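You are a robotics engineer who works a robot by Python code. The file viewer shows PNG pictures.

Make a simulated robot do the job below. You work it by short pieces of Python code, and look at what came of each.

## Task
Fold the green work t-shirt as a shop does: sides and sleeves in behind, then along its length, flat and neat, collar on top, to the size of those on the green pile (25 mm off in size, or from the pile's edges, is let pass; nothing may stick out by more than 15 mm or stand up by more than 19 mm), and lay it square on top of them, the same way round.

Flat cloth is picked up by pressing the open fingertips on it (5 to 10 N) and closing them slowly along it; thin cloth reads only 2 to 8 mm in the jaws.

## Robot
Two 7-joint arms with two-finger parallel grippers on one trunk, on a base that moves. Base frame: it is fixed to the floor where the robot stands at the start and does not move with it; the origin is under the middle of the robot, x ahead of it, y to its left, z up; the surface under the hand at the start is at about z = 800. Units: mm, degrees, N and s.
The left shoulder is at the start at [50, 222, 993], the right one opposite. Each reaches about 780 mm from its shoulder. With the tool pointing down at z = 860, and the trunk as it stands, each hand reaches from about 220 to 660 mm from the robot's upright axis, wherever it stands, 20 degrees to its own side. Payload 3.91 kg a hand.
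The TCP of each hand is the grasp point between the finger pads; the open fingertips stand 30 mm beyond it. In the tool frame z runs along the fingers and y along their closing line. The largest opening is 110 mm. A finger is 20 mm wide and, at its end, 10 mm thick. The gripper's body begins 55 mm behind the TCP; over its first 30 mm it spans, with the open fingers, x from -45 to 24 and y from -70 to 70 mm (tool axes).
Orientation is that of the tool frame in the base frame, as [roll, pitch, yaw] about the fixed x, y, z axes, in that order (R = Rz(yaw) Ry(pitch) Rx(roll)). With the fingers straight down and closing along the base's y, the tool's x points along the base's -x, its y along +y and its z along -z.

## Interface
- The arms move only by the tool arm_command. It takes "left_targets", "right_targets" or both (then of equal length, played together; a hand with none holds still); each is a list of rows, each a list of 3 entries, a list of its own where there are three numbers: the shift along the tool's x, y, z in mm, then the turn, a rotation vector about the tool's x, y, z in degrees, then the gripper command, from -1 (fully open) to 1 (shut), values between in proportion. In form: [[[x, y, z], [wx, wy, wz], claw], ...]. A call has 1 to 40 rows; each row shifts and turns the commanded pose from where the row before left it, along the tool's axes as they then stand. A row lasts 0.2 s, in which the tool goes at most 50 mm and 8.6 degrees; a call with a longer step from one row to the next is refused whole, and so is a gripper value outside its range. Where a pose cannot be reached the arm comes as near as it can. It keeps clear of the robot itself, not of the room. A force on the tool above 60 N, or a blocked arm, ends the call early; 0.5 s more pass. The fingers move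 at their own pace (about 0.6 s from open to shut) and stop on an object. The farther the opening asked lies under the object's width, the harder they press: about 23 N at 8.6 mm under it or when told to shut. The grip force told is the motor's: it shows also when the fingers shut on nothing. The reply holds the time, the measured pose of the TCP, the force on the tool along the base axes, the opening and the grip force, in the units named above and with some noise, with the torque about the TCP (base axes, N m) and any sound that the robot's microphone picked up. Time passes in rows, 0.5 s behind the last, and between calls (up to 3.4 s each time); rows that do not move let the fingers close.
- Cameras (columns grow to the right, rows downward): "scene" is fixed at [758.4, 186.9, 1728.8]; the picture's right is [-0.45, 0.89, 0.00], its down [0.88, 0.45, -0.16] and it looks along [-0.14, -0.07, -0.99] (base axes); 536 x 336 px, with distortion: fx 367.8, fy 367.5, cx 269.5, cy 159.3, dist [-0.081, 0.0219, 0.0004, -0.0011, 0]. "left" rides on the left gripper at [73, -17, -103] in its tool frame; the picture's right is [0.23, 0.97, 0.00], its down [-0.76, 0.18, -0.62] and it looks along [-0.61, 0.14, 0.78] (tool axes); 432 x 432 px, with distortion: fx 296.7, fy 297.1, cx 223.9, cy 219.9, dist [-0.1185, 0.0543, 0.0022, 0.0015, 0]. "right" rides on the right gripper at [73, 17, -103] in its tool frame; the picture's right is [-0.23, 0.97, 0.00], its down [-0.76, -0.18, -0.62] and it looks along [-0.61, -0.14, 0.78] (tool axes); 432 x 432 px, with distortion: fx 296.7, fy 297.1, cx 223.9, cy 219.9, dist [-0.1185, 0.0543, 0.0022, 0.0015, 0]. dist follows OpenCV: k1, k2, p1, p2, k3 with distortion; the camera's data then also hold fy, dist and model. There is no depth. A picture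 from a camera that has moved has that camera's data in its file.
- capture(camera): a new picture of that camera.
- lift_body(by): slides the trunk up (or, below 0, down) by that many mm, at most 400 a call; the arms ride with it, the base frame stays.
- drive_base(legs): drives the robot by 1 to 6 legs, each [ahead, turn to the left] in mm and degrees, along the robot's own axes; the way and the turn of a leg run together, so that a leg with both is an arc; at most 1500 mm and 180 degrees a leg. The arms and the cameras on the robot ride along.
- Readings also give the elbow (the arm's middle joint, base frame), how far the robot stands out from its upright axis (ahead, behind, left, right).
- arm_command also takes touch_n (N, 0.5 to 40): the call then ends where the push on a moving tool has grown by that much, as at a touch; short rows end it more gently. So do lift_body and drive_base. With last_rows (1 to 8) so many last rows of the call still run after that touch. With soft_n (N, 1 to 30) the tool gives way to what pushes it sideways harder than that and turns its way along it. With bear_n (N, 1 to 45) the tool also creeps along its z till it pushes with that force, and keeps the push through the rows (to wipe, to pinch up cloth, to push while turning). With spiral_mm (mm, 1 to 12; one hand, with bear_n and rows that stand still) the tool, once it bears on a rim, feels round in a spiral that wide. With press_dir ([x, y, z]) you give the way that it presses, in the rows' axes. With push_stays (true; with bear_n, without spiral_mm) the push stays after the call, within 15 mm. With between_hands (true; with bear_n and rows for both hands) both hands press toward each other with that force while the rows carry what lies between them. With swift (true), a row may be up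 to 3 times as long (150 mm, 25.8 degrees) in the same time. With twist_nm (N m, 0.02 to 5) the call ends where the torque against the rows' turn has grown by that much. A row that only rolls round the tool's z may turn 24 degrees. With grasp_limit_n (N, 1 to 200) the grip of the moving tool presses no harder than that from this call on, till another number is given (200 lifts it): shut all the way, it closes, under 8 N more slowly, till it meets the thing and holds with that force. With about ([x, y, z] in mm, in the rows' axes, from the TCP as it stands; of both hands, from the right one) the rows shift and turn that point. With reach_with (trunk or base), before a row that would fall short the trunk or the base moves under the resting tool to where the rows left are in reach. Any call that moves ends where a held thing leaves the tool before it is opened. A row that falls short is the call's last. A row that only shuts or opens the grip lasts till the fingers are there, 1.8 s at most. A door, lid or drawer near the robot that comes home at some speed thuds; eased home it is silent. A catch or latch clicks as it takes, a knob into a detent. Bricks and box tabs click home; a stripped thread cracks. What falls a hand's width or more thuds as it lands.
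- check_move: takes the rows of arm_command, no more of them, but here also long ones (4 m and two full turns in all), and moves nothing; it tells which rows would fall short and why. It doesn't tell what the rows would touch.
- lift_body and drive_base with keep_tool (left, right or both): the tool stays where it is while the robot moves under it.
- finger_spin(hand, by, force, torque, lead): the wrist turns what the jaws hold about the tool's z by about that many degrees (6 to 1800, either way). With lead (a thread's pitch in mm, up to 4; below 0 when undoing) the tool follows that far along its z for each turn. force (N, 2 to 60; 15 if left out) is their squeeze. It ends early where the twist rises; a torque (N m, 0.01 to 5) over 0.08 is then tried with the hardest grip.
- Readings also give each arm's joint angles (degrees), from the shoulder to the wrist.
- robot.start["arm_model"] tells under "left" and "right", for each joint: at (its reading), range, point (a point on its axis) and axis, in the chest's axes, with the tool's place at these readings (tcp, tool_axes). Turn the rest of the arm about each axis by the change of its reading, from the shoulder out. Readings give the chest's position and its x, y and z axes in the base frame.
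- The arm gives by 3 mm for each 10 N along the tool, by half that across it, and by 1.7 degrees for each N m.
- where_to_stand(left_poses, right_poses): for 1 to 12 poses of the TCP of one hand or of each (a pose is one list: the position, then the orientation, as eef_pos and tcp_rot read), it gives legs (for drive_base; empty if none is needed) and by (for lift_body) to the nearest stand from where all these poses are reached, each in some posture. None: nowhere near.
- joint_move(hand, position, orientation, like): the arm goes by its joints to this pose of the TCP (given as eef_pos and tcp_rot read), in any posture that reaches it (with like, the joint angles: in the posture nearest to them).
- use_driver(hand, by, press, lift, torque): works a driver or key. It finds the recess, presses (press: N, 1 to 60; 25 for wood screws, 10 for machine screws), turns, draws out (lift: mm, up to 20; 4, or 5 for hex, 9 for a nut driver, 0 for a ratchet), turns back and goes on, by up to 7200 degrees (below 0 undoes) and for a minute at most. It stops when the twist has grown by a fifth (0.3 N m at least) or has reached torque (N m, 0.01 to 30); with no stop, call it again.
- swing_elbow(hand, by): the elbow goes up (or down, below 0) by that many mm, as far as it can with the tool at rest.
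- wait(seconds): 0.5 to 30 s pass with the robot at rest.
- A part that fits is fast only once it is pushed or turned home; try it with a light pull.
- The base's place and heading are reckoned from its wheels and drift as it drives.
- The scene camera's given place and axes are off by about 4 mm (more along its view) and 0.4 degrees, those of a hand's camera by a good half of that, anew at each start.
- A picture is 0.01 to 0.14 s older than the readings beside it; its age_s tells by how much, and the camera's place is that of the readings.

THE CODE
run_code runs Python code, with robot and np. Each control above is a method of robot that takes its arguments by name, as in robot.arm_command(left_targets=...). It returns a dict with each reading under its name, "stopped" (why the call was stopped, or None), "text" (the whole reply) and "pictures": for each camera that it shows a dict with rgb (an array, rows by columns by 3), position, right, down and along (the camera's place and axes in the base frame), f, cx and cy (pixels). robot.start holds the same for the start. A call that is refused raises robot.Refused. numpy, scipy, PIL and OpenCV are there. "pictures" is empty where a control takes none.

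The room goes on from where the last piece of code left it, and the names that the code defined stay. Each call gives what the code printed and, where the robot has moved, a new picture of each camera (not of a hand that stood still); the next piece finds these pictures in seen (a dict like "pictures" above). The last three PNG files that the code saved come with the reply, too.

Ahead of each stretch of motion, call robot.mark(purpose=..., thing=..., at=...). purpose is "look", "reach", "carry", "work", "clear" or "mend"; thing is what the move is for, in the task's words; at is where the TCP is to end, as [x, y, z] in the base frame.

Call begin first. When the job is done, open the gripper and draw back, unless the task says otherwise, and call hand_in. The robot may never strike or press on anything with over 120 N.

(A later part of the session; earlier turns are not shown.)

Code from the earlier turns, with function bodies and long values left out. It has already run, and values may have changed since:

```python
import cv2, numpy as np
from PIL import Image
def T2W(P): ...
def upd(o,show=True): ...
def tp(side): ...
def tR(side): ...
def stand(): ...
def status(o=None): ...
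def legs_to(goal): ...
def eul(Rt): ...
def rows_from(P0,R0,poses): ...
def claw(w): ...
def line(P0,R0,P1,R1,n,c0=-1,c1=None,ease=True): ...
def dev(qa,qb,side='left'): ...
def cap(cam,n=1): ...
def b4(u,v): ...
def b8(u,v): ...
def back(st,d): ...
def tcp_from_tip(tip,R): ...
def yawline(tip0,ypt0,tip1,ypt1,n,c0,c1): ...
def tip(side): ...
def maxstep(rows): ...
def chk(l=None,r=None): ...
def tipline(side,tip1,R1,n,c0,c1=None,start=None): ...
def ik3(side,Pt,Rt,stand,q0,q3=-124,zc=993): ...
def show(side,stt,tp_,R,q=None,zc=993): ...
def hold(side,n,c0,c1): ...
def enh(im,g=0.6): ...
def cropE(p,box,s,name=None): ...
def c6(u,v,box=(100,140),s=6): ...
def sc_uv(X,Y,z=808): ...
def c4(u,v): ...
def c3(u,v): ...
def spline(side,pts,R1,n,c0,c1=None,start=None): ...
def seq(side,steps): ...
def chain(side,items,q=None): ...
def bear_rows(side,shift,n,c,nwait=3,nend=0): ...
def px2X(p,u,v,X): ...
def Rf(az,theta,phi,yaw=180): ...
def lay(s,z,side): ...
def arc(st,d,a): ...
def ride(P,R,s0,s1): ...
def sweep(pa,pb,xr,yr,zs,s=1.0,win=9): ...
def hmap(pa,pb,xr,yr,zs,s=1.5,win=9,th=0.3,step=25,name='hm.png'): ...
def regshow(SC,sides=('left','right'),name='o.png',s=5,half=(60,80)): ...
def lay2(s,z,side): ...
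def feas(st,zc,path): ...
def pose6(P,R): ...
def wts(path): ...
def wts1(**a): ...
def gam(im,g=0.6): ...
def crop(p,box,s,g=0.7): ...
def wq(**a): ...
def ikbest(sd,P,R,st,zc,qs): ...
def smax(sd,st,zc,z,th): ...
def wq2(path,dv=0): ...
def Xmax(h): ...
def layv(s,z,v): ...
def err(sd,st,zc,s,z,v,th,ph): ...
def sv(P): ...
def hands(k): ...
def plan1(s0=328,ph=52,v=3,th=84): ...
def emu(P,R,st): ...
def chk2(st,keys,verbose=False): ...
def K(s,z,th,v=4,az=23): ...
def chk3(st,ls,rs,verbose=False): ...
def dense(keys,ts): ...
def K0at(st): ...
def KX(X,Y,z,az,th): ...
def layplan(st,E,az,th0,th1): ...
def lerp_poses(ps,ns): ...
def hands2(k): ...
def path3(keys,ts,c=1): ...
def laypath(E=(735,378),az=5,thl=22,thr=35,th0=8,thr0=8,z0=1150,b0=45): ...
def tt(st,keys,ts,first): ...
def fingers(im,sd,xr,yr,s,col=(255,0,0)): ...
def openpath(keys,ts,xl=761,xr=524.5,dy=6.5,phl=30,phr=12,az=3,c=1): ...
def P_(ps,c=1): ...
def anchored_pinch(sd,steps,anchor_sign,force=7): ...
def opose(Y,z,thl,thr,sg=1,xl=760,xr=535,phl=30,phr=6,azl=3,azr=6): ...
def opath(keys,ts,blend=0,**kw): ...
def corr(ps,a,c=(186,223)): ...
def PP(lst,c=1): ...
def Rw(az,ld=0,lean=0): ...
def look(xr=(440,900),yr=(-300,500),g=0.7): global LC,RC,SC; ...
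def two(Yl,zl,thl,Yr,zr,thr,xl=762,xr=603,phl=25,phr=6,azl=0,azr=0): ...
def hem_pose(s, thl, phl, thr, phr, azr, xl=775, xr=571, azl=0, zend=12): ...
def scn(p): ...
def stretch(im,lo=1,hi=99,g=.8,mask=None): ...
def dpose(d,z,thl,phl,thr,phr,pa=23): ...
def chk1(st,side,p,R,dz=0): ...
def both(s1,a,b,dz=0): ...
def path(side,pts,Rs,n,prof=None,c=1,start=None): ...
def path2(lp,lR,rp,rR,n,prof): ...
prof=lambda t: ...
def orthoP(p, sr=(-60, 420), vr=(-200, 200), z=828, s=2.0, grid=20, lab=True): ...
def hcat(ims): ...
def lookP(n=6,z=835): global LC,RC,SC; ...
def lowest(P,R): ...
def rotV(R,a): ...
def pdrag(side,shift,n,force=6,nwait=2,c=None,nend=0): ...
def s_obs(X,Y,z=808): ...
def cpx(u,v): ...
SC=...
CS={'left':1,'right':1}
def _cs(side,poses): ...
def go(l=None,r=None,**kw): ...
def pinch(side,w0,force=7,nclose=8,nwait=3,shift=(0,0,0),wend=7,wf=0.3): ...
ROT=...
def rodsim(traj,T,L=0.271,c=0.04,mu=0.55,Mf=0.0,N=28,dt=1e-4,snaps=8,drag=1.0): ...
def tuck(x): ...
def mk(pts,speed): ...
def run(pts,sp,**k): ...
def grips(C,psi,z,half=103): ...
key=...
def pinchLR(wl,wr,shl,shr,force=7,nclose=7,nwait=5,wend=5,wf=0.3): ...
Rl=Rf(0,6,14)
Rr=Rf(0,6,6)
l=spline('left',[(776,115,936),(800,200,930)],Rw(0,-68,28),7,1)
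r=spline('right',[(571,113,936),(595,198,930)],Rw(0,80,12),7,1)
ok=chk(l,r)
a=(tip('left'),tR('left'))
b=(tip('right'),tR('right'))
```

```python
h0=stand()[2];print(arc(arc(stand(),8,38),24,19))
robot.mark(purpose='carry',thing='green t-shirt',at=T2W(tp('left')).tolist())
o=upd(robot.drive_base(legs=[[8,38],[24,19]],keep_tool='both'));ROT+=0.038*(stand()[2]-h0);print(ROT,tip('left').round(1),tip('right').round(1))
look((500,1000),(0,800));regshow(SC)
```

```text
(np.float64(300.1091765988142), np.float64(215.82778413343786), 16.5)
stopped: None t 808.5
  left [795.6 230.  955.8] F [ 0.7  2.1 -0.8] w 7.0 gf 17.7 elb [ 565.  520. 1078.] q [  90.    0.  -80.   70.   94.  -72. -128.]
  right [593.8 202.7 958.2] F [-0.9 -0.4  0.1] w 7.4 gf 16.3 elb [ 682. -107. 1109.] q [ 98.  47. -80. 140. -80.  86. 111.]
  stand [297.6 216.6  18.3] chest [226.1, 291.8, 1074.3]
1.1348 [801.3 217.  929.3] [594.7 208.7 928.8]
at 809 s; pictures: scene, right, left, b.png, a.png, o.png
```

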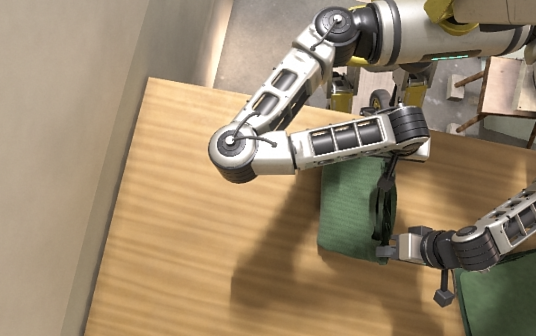

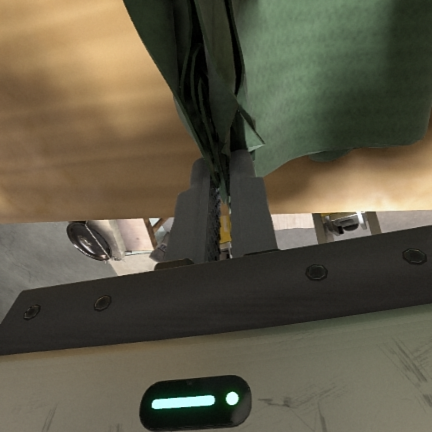

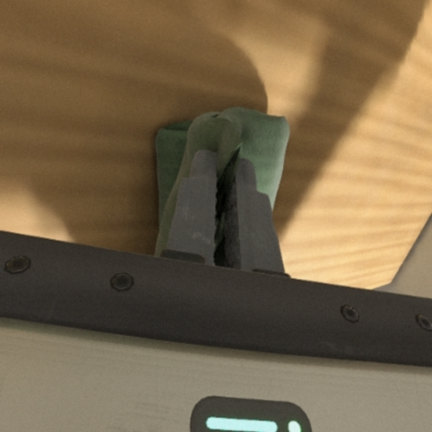

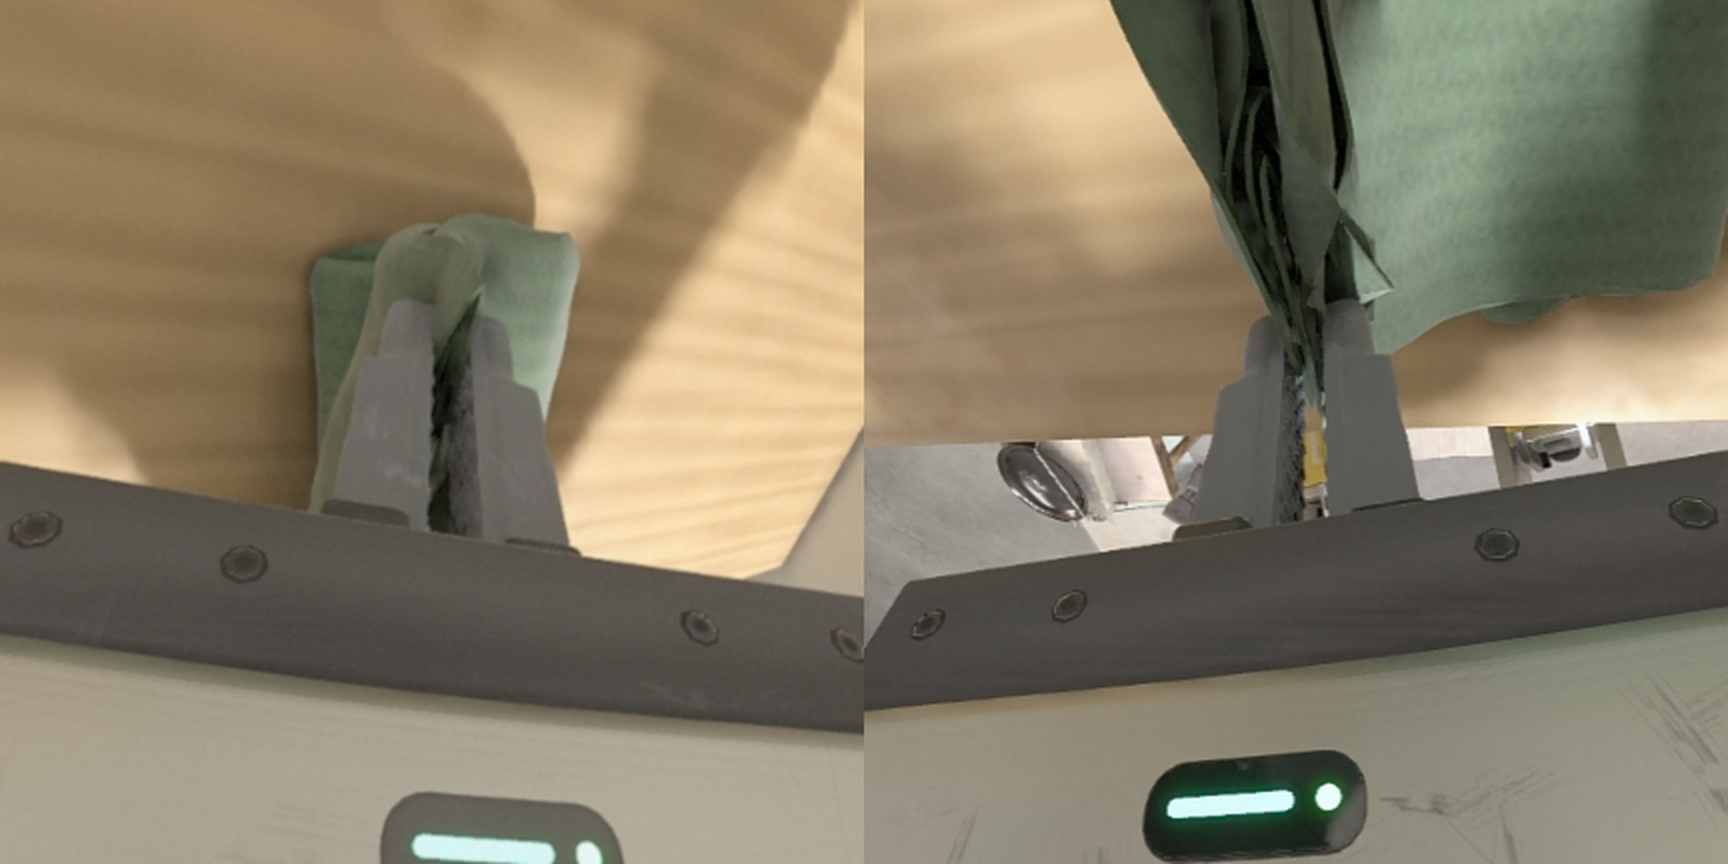

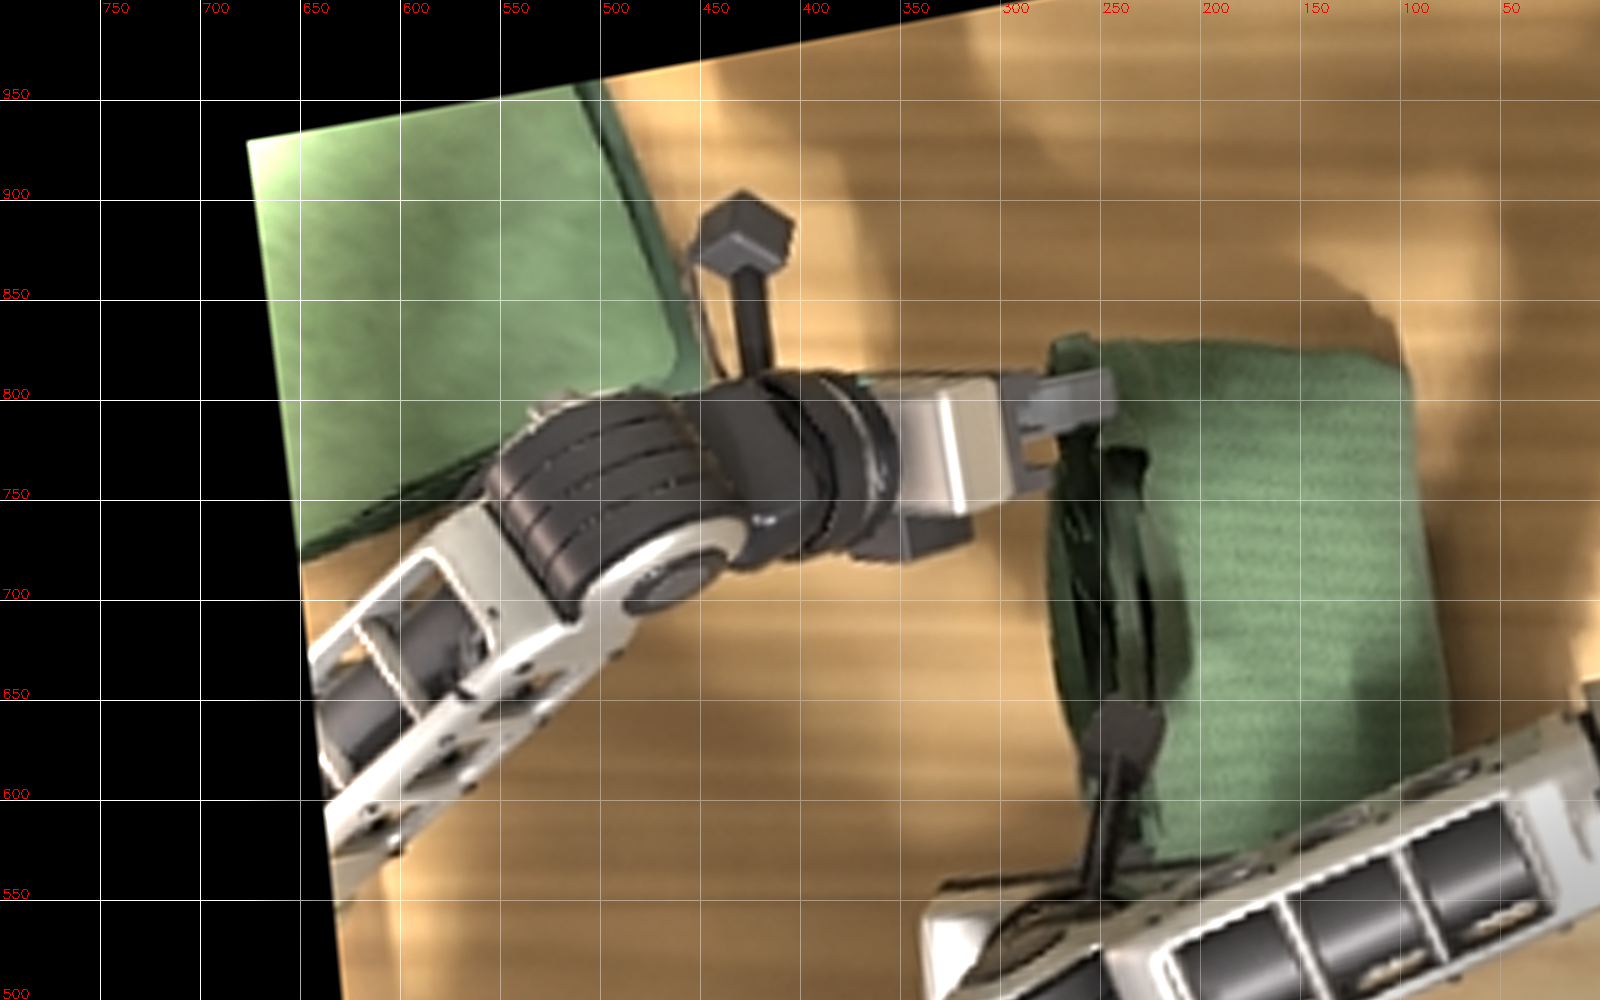

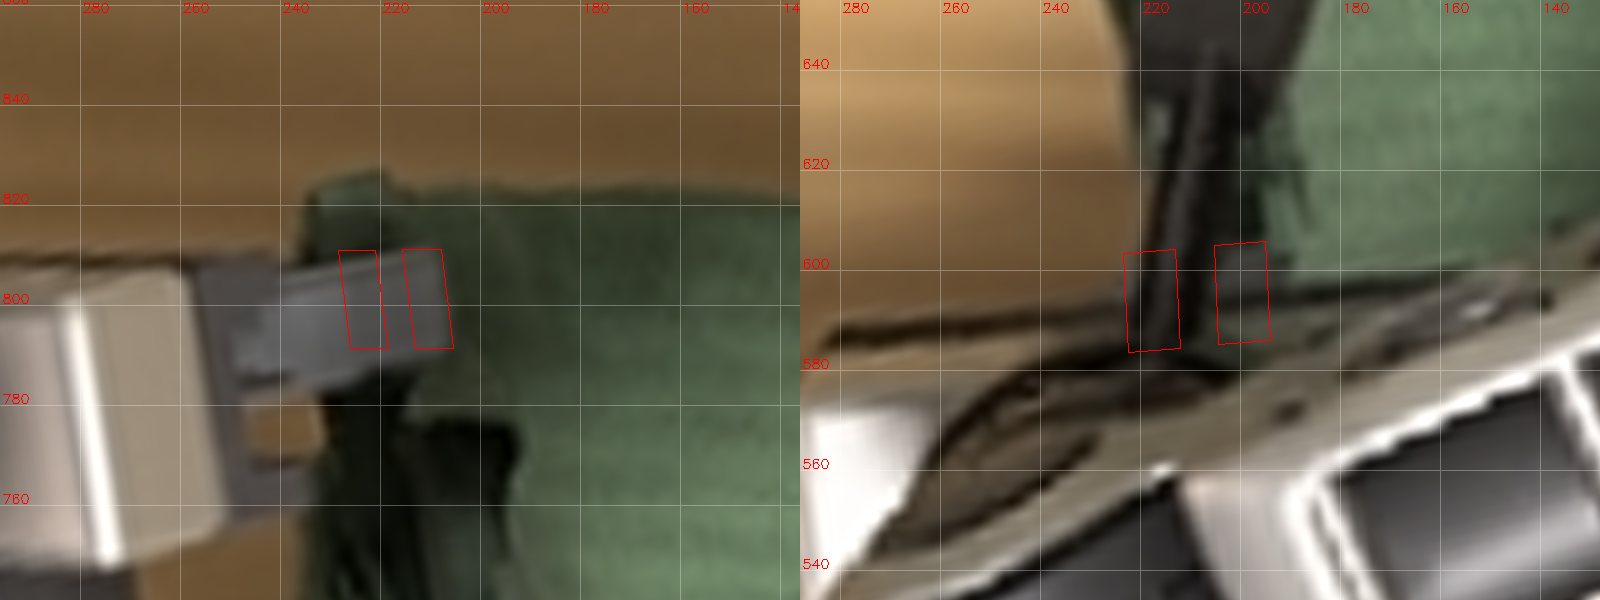

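```python
import inspect
status()
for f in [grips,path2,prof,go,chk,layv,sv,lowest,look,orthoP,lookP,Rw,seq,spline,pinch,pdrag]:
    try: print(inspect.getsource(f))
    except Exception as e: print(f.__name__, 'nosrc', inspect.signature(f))
print(key)
```

```text
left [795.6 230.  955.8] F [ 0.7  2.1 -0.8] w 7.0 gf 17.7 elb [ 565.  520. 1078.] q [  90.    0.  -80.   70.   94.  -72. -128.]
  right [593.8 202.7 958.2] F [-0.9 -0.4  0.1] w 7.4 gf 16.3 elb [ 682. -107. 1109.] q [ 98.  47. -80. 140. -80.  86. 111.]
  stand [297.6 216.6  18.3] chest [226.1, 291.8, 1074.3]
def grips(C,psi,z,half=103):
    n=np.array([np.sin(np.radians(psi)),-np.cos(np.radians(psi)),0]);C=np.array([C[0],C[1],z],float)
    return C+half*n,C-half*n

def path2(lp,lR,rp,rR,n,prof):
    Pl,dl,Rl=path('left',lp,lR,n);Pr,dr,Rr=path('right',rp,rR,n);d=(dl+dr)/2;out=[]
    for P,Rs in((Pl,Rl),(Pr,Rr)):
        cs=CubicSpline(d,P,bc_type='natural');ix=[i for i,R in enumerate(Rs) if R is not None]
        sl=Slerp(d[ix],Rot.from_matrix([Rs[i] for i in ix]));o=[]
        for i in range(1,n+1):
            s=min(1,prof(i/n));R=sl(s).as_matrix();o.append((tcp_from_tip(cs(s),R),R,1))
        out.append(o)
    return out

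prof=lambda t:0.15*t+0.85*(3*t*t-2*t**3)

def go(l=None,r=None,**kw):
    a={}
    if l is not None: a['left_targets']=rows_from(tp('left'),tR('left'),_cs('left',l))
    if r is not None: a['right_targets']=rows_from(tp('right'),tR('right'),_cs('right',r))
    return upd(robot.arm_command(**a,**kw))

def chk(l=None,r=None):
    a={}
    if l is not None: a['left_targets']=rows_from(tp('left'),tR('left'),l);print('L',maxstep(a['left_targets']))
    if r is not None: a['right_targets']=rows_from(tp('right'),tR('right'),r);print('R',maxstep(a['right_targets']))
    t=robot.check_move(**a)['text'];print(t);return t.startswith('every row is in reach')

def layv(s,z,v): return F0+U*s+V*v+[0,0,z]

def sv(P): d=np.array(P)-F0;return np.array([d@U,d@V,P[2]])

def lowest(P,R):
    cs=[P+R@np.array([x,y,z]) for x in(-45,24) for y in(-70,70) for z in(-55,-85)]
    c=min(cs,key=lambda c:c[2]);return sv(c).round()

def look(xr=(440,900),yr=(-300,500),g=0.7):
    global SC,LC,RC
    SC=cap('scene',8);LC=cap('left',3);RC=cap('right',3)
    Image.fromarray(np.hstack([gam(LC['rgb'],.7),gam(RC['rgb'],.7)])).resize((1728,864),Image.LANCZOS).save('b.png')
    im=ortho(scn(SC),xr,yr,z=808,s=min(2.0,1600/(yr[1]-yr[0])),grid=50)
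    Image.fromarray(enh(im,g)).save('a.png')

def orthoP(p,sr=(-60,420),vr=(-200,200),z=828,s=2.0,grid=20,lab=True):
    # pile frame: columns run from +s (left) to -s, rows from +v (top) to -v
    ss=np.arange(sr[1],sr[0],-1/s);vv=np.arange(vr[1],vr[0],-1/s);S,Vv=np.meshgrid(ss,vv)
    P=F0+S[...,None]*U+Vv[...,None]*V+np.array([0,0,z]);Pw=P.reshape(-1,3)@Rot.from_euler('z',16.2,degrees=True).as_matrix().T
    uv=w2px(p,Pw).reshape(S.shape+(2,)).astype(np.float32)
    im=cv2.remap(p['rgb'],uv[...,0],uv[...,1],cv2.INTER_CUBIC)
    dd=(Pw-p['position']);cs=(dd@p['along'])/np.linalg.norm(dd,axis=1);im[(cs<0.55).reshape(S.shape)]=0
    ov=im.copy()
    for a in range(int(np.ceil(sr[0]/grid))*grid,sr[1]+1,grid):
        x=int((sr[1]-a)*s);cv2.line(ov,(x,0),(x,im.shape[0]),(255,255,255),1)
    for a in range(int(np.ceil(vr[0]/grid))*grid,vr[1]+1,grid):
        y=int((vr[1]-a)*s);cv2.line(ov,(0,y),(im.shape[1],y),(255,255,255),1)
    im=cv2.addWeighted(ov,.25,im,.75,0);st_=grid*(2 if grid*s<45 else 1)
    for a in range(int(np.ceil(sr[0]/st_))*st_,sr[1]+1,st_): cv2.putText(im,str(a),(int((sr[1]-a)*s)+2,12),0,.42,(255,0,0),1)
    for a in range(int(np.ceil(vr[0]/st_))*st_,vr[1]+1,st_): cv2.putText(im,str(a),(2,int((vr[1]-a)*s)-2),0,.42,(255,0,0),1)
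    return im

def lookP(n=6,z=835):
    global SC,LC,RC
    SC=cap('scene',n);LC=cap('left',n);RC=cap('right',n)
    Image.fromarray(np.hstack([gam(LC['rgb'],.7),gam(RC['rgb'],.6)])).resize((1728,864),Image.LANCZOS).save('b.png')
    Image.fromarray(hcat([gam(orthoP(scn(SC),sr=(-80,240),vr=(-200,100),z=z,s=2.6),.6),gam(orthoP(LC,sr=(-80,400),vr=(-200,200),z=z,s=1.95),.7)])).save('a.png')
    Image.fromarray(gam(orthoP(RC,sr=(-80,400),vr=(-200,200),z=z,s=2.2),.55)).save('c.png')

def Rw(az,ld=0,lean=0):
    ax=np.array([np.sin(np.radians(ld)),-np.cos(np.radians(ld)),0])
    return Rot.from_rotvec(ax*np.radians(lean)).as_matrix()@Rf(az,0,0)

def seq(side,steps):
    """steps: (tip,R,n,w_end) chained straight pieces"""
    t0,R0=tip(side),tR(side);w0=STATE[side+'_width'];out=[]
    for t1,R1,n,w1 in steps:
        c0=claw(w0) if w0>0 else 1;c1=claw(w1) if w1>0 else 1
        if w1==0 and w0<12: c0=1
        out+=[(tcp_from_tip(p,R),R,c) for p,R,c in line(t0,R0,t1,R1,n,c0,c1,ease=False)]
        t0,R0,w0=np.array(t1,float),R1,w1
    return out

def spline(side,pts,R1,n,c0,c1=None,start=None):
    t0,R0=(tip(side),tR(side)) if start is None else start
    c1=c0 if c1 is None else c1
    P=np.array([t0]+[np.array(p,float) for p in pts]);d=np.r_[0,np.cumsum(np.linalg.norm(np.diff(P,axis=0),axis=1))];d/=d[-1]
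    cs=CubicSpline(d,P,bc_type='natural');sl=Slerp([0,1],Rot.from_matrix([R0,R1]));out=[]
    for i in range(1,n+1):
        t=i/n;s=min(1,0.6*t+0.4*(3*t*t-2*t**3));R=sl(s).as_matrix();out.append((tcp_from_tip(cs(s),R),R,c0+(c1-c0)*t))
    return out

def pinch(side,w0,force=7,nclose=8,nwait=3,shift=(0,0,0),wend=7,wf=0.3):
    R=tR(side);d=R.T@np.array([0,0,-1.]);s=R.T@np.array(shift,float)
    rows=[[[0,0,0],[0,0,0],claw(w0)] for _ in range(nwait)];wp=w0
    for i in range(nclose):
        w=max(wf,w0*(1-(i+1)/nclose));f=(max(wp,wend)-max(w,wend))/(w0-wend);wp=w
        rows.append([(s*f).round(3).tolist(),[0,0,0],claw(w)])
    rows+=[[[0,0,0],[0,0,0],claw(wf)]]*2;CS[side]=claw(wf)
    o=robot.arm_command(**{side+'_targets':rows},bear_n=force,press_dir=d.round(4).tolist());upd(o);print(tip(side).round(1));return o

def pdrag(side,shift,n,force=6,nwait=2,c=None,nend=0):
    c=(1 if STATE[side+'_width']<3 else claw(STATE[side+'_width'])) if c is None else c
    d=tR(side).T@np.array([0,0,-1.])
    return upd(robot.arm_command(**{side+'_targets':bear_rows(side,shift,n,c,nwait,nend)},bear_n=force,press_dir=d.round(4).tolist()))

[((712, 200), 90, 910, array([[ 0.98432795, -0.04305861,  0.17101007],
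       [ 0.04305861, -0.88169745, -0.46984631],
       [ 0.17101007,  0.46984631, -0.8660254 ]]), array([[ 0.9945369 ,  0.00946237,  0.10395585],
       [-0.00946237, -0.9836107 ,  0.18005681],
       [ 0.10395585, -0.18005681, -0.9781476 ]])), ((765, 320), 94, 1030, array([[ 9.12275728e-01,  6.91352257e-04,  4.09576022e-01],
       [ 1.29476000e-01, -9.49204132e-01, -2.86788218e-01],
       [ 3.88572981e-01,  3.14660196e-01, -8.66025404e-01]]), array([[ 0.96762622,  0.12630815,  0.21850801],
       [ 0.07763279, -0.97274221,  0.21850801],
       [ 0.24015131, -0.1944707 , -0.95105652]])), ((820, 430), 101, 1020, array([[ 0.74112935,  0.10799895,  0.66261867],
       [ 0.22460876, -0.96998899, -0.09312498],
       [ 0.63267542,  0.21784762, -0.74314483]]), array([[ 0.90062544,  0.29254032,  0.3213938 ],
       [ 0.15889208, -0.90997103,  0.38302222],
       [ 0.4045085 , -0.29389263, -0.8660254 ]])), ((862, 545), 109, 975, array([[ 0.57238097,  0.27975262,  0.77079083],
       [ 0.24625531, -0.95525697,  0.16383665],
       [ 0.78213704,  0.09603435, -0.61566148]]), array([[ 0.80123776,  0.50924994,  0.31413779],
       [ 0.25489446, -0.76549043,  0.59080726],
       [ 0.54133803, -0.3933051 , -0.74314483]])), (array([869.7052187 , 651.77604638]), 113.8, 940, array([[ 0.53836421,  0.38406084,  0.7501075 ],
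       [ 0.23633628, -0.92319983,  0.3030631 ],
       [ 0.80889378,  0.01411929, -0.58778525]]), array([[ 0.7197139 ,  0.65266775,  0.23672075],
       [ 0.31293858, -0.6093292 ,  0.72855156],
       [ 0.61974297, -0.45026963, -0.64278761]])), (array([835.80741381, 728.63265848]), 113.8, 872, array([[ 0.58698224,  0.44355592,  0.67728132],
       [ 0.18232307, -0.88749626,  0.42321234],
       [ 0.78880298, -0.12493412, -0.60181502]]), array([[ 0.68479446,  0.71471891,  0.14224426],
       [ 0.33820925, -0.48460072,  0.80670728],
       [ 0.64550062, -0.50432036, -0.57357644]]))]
at 809 s; pictures: none, as the robot has not moved
```

```python
look(xr=(440,1000),yr=(-100,700))
Image.fromarray(gam(orthoP(scn(SC),sr=(-100,240),vr=(-220,100),z=829,s=2.6),.6)).save('c.png')
print(tip('left'),tip('right'))
```

```text
[801.25392067 216.99706047 929.32877974] [594.70170947 208.68954969 928.82200257]
at 809 s; pictures: b.png, a.png, c.png
```

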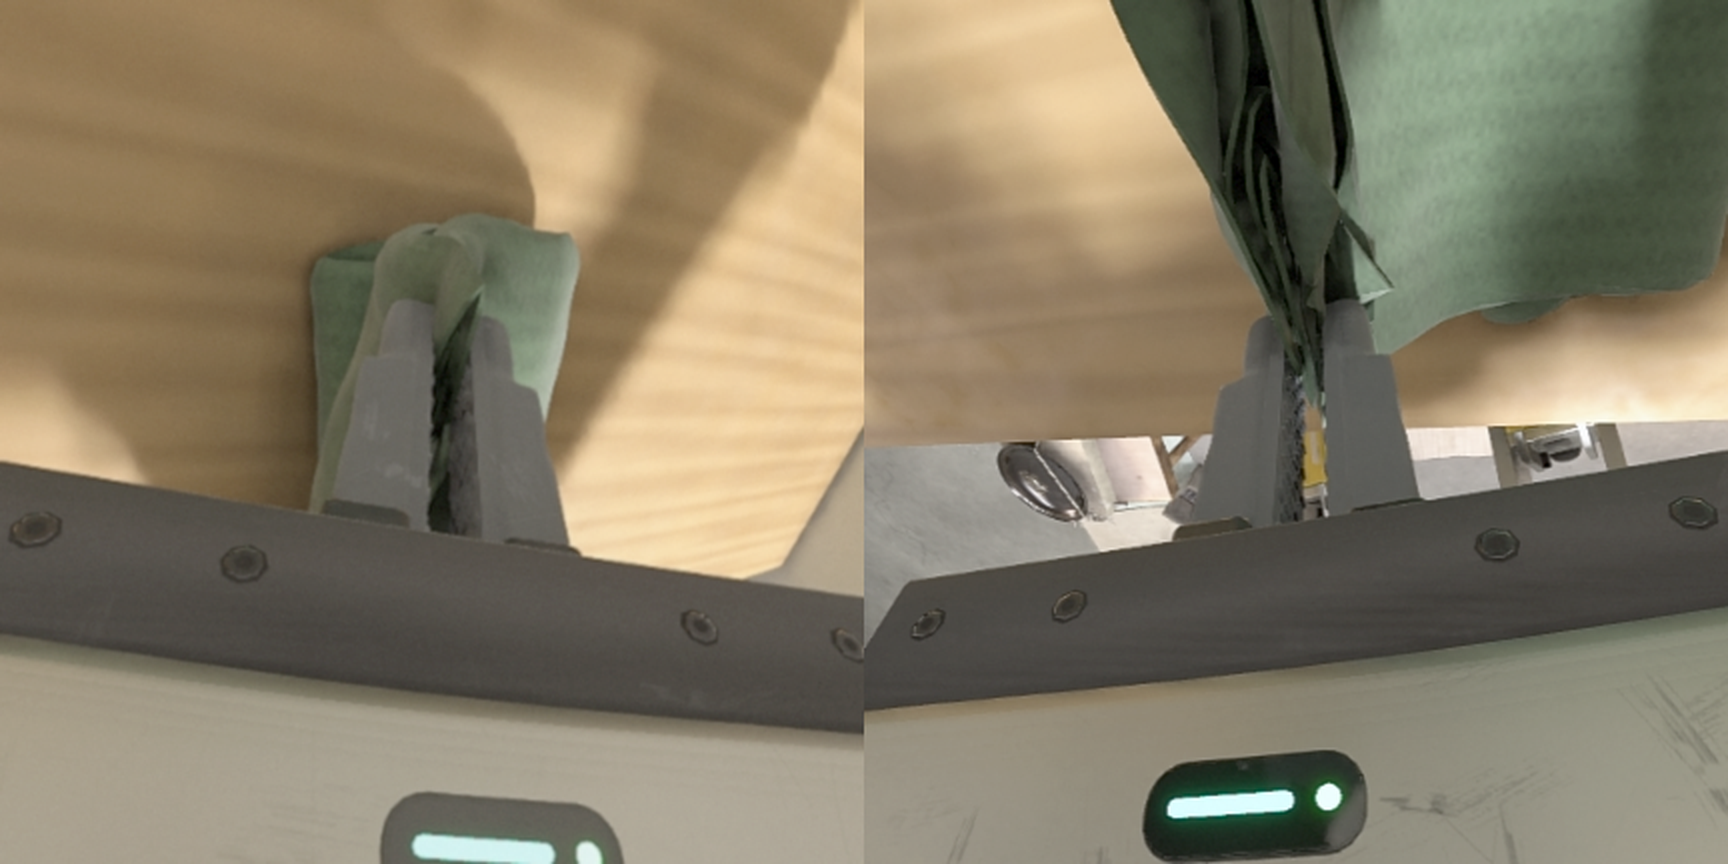

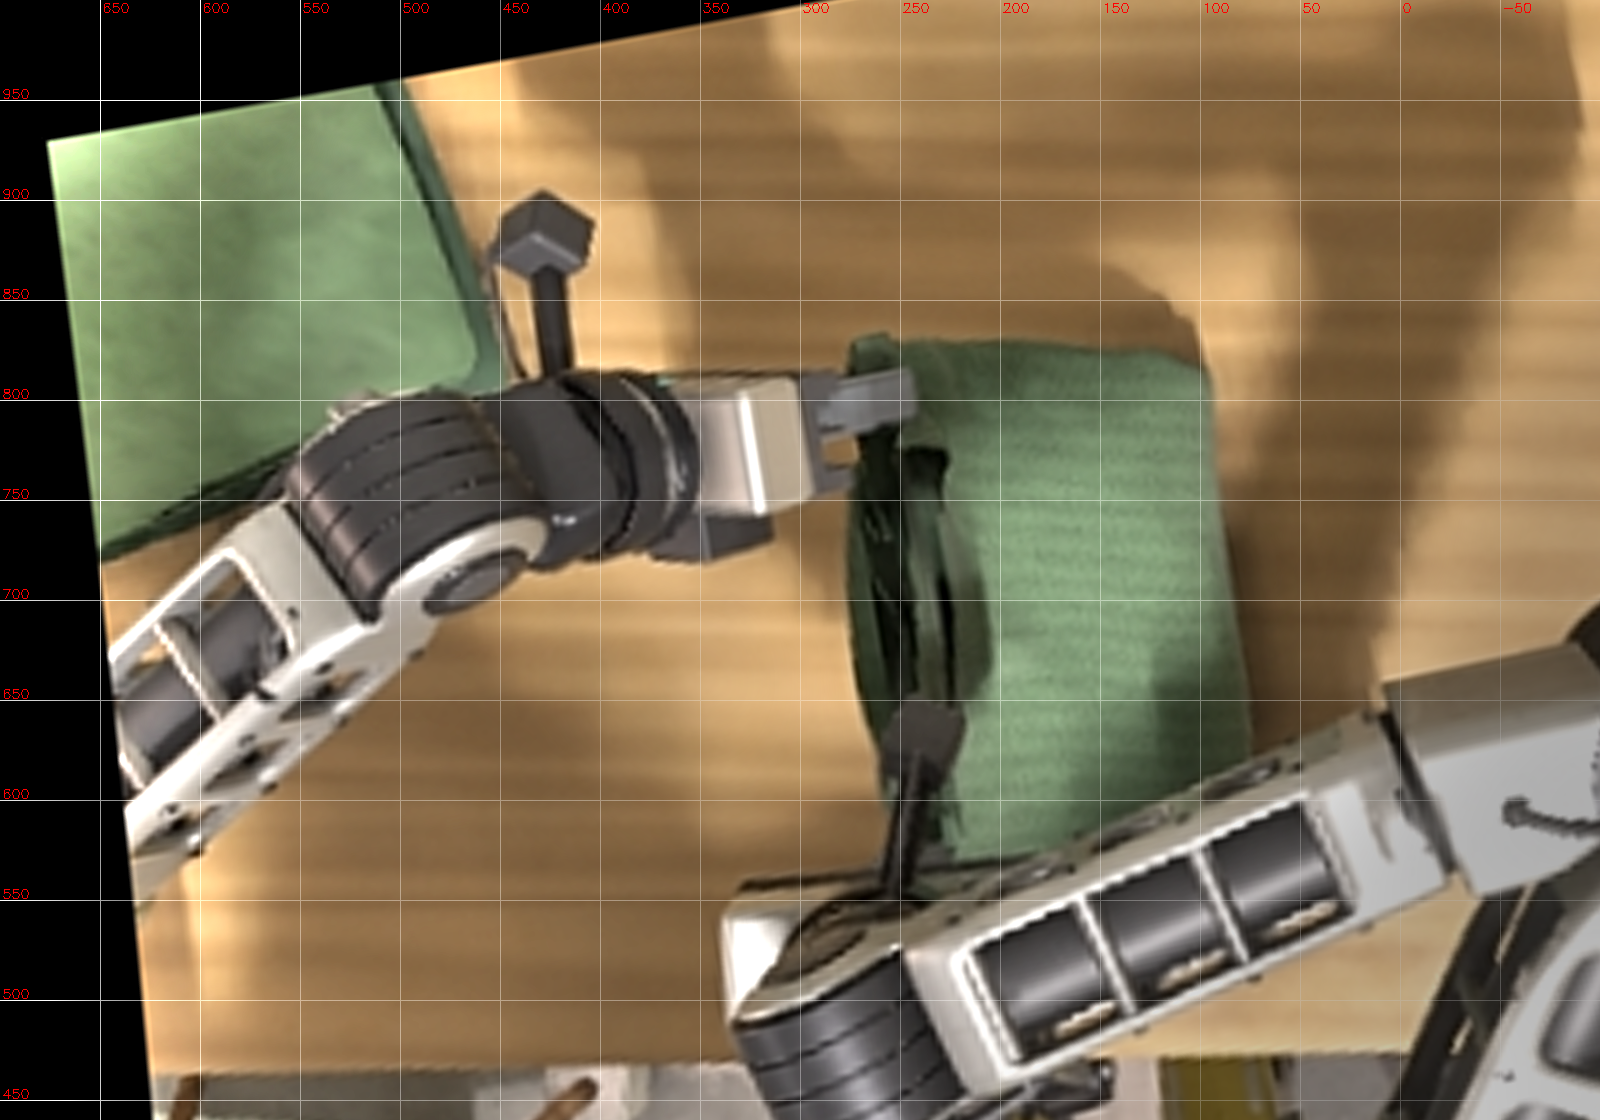

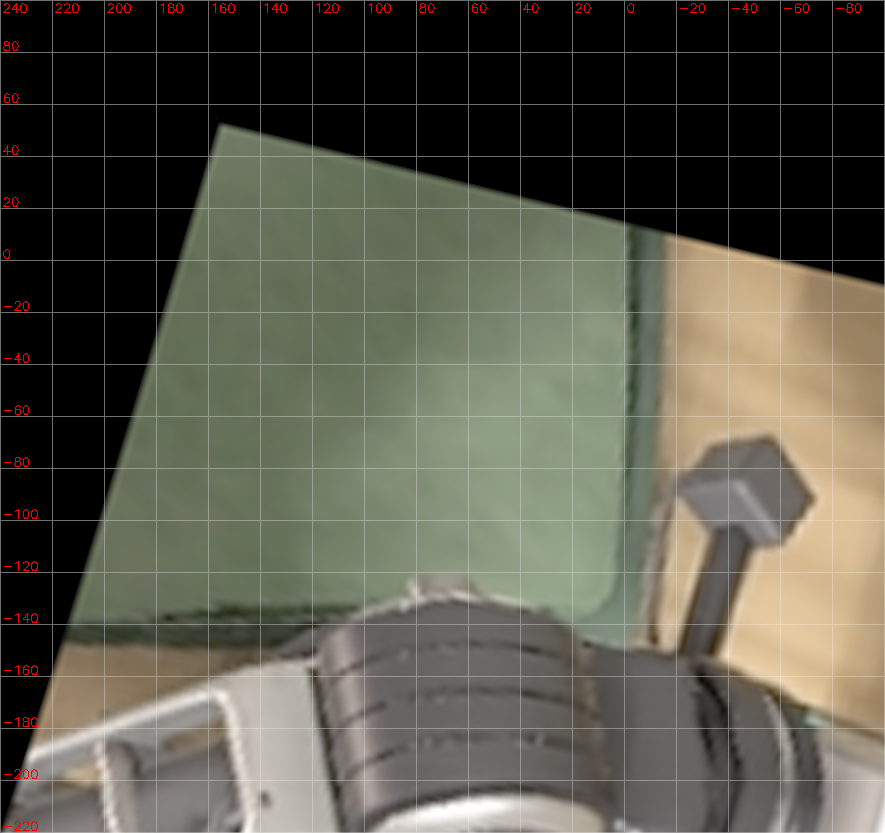

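```python
K=[((765,320),94,1030,Rw(4,-35,30),Rw(6,45,18)),
   ((820,430),101,1020,Rw(11,-8,42),Rw(14,50,30)),
   ((868,545),109,980,Rw(19,12,52),Rw(26,62,42)),
   (layv(165,0,-3)[:2],113.8,942,Rw(23,22,54),Rw(36,72,50)),
   (layv(225,0,-3)[:2],113.8,890,Rw(23,29,53),Rw(40,78,54))]
def build(K,n):
    lp=[grips(c,p,z)[0] for c,p,z,_,_ in K];rp=[grips(c,p,z)[1] for c,p,z,_,_ in K]
    return path2(lp,[k[3] for k in K],rp,[k[4] for k in K],n,prof)
l,r=build(K,26)
chk(l,r)
for (a,Ra,_),(b,Rb,_) in zip(l,r):
    ta=a+Ra@[0,0,30];tb=b+Rb@[0,0,30]
    print(((ta+tb)/2).round(),sv((ta+tb)/2).round(),round(np.linalg.norm(ta-tb)),lowest(a,Ra),lowest(b,Rb))
```

```text
L (np.float64(35.3), np.float64(5.25))
R (np.float64(30.1), np.float64(4.28))
every row is in reach
[700. 216. 934.] [-160. -334.  934.] 207 [ -86. -254.  971.] [-184. -506. 1001.]
[704. 222. 942.] [-156. -328.  942.] 207 [ -83. -249.  979.] [-180. -501. 1008.]
[710. 230. 953.] [-151. -319.  953.] 207 [ -78. -242.  990.] [-175. -493. 1018.]
[717. 241. 966.] [-145. -309.  966.] 207 [ -71. -234. 1003.] [-168. -484. 1031.]
[725. 253. 982.] [-136. -296.  982.] 207 [ -63. -224. 1018.] [-160. -472. 1045.]
[735. 268. 997.] [-127. -281.  997.] 206 [ -54. -212. 1033.] [-150. -459. 1059.]
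[ 745.  286. 1012.] [-115. -264. 1012.] 206 [ -42. -198. 1048.] [-139. -444. 1072.]
[ 757.  306. 1025.] [-101. -246. 1025.] 206 [ -28. -182. 1059.] [-126. -426. 1082.]
[ 770.  330. 1032.] [ -85. -224. 1032.] 206 [ -11. -165. 1065.] [-113. -407. 1087.]
[ 784.  356. 1034.] [ -66. -201. 1034.] 206 [   9. -148. 1064.] [-100. -385. 1083.]
[ 798.  386. 1031.] [ -45. -176. 1031.] 206 [  31. -129. 1057.] [ -86. -361. 1075.]
[ 813.  416. 1024.] [ -23. -150. 1024.] 206 [  53. -110. 1046.] [ -72. -336. 1062.]
[ 828.  445. 1015.] [  -2. -125. 1015.] 206 [  74.  -90. 1034.] [ -59. -310. 1047.]
[ 842.  474. 1005.] [  18. -101. 1005.] 206 [  95.  -71. 1022.] [ -48. -283. 1031.]
[854. 502. 995.] [ 39. -78. 995.] 206 [ 115.  -53. 1009.] [ -35. -257. 1015.]
[864. 530. 985.] [ 61. -57. 985.] 206 [136. -37. 997.] [ -21. -233.  999.]
[871. 559. 976.] [ 85. -39. 976.] 206 [159. -22. 987.] [  -4. -211.  985.]
[875. 588. 967.] [110. -24. 967.] 206 [184.  -9. 979.] [  14. -192.  972.]
[876. 615. 958.] [134. -12. 958.] 206 [208.  -0. 970.] [  33. -176.  959.]
[873. 638. 947.] [156.  -5. 947.] 206 [229.   5. 960.] [  52. -164.  944.]
[869. 657. 935.] [175.  -1. 935.] 206 [107.   5. 949.] [  68. -157.  929.]
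[864. 672. 923.] [191.  -1. 923.] 206 [121.   7. 935.] [  83. -154.  914.]
[858. 683. 911.] [204.  -1. 911.] 206 [132.   8. 922.] [  95. -152.  901.]
[853. 692. 901.] [214.  -2. 901.] 206 [141.   8. 912.] [ 105. -152.  889.]
[850. 698. 894.] [221.  -3. 894.] 206 [148.   7. 904.] [ 112. -151.  881.]
[848. 702. 890.] [225.  -3. 890.] 206 [151.   7. 900.] [ 116. -151.  876.]
at 809 s; pictures: scene
```

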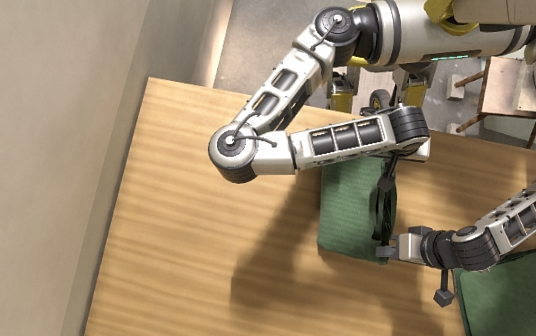

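```python
robot.mark(purpose='carry',thing='green work t-shirt',at=T2W(layv(225,890,-3)).tolist())
o=go(l,r);print(o['stopped'])
lookP()
print(sv(tip('left')).round(1),sv(tip('right')).round(1))
```

```text
stopped: None t 814.2
  left [920.9 731.4 908.2] F [ 0.1 -2.7  0.5] w 6.6 gf 17.6 elb [ 501.  640. 1055.] q [  86.   27.  -95.   45.   55.  -40. -137.]
  right [747.7 637.5 908.2] F [-1.3 -0.   0. ] w 7.4 gf 16.4 elb [ 643.  209. 1028.] q [  80.  -17.  -84.   44. -105.   36.   41.]
  stand [297.6 216.6  18.3] chest [226.1, 291.7, 1073.0]
None
[224.2 100.  890.3] [ 225.8 -106.2  890.5]
at 815 s; pictures: scene, right, left, b.png, a.png, c.png
```

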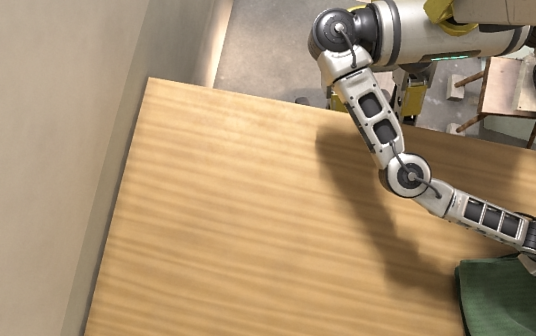

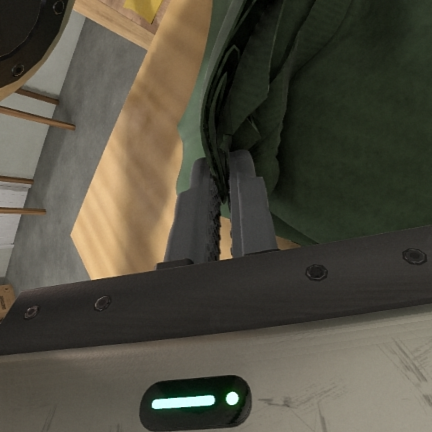

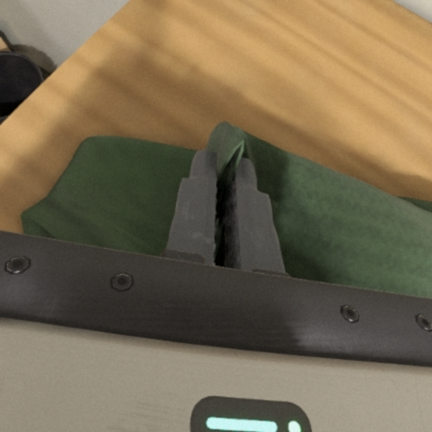

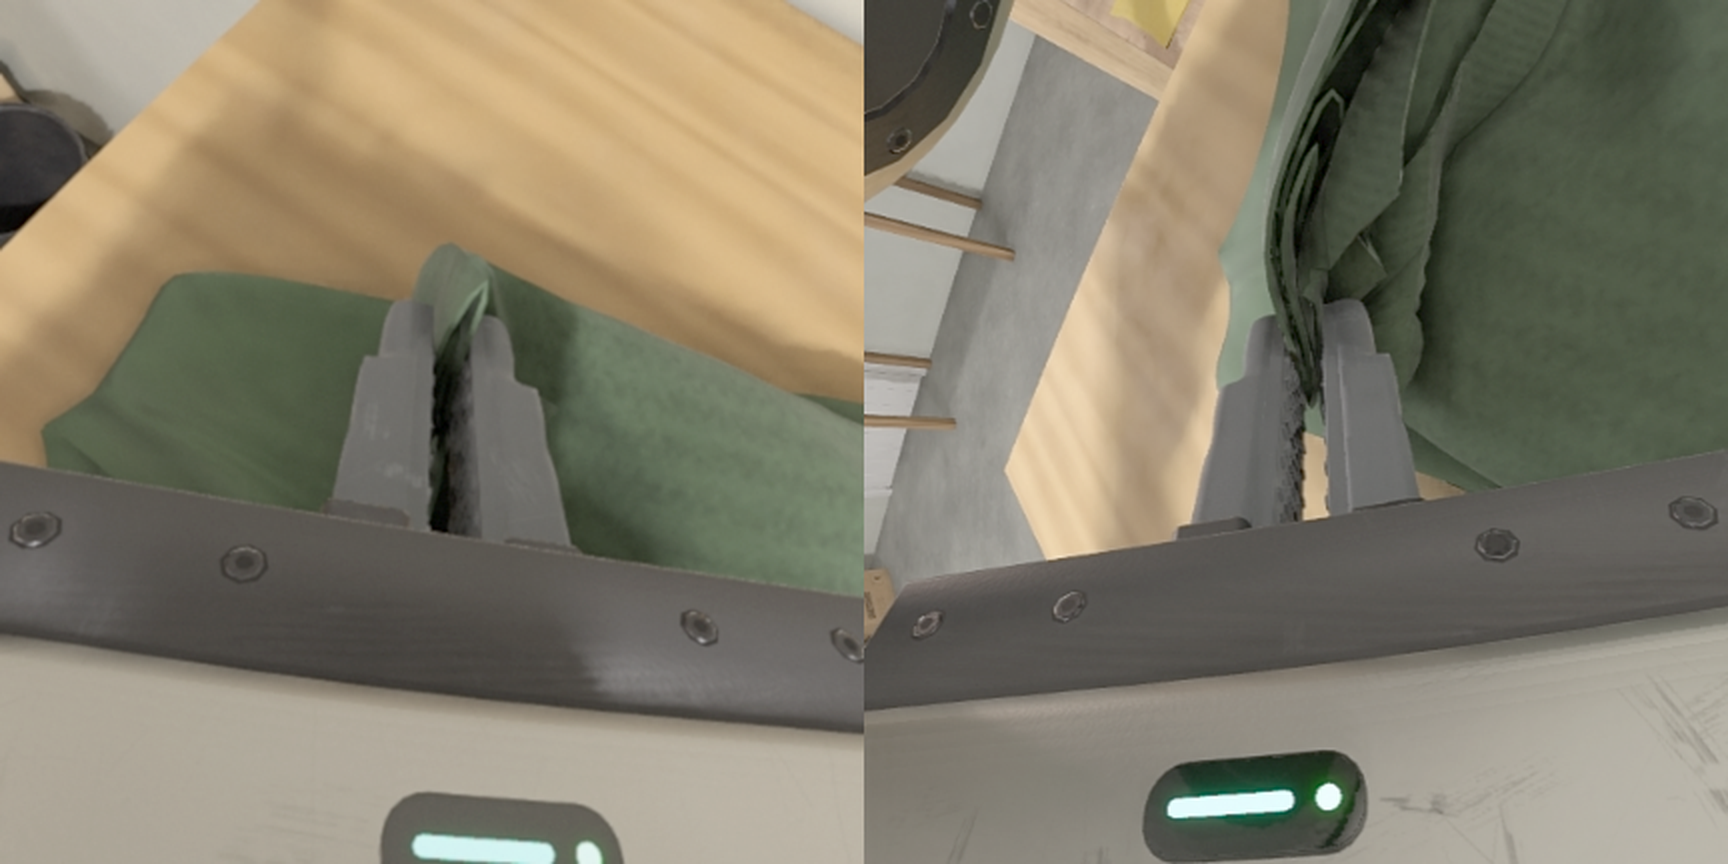

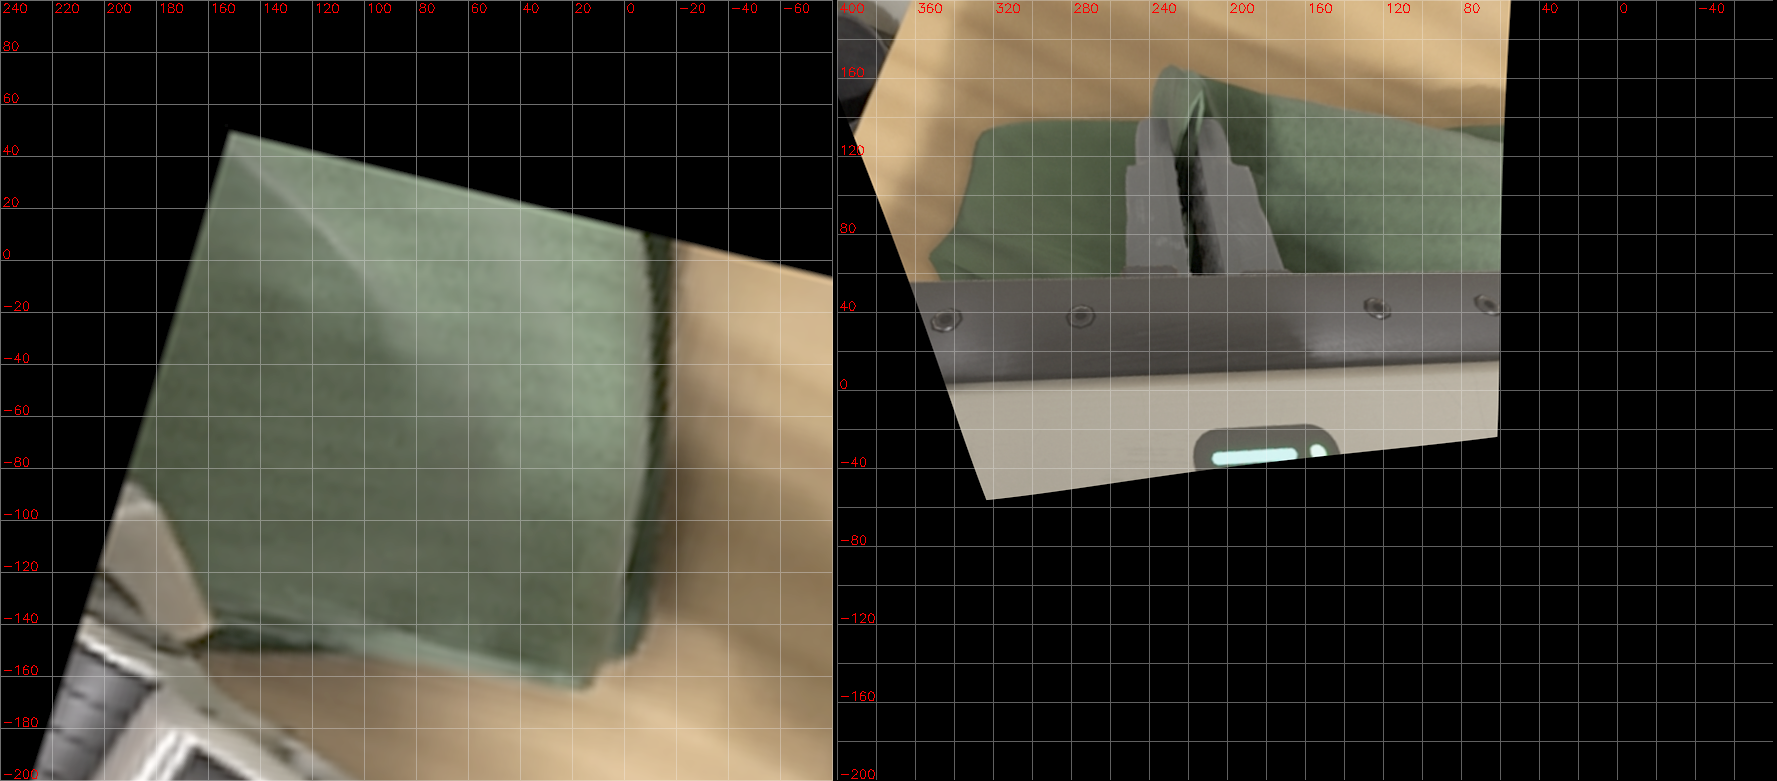

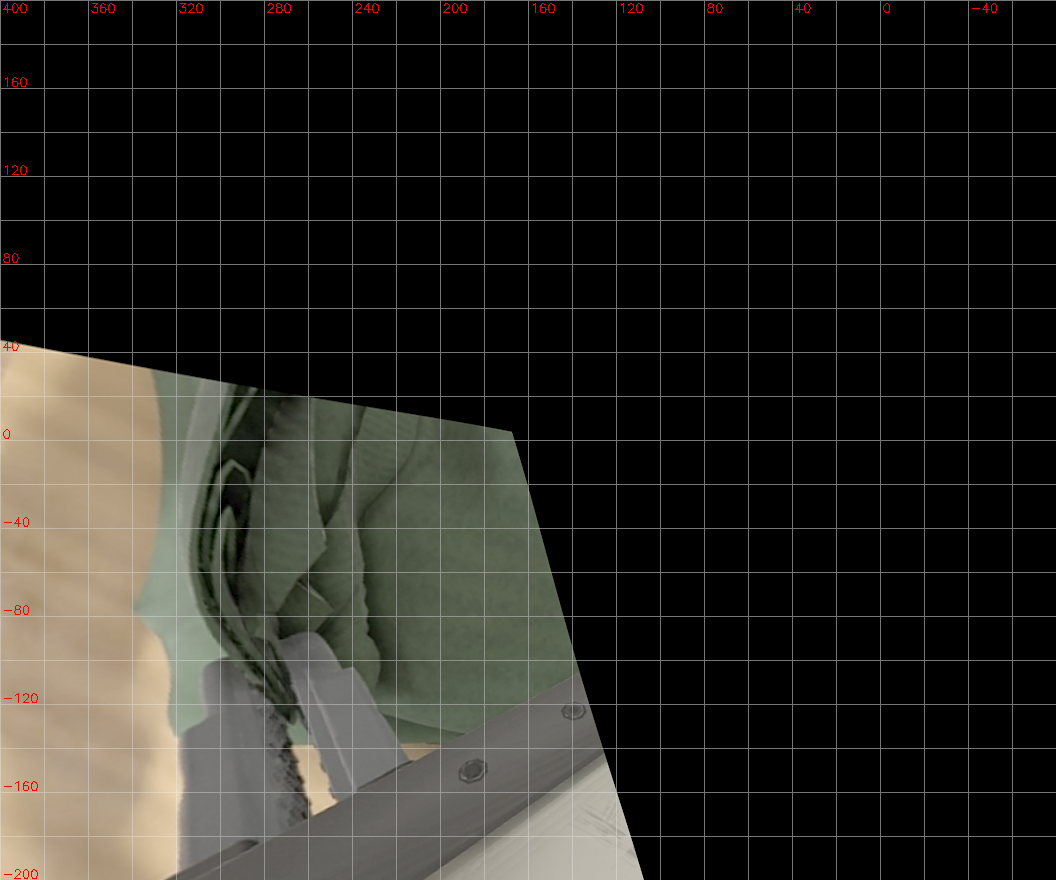

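```python
RL=Rw(25,33,53);RR=Rw(42,80,55)
l=seq('left',[(layv(249,876,101),RL,6,0)]);r=seq('right',[(layv(232,880,-104),RR,6,0)])
print(lowest(l[-1][0],RL),lowest(r[-1][0],RR))
if chk(l,r):
    o=go(l,r);print(o['stopped'])
    lookP(z=842)
    print(sv(tip('left')).round(1),sv(tip('right')).round(1))
```

```text
[171.  12. 884.] [ 121. -145.  864.]
L (np.float64(4.5), np.float64(0.59))
R (np.float64(2.1), np.float64(0.42))
every row is in reach
stopped: None t 819.9
  left [912.8 752.  894.4] F [ 0.4 -3.   1. ] w 7.0 gf 17.4 elb [ 501.  640. 1049.] q [  85.   27.  -96.   43.   53.  -40. -136.]
  right [748.4 643.3 896.7] F [-1.9 -1.3 -0.4] w 7.4 gf 16.3 elb [ 635.  214. 1018.] q [  78.  -19.  -82.   40. -101.   34.   32.]
  stand [297.6 216.6  18.3] chest [226.1, 291.6, 1073.0]
None
[248.2 100.6 876.4] [ 231.7 -103.7  879.6]
at 821 s; pictures: scene, right, left, b.png, a.png, c.png
```

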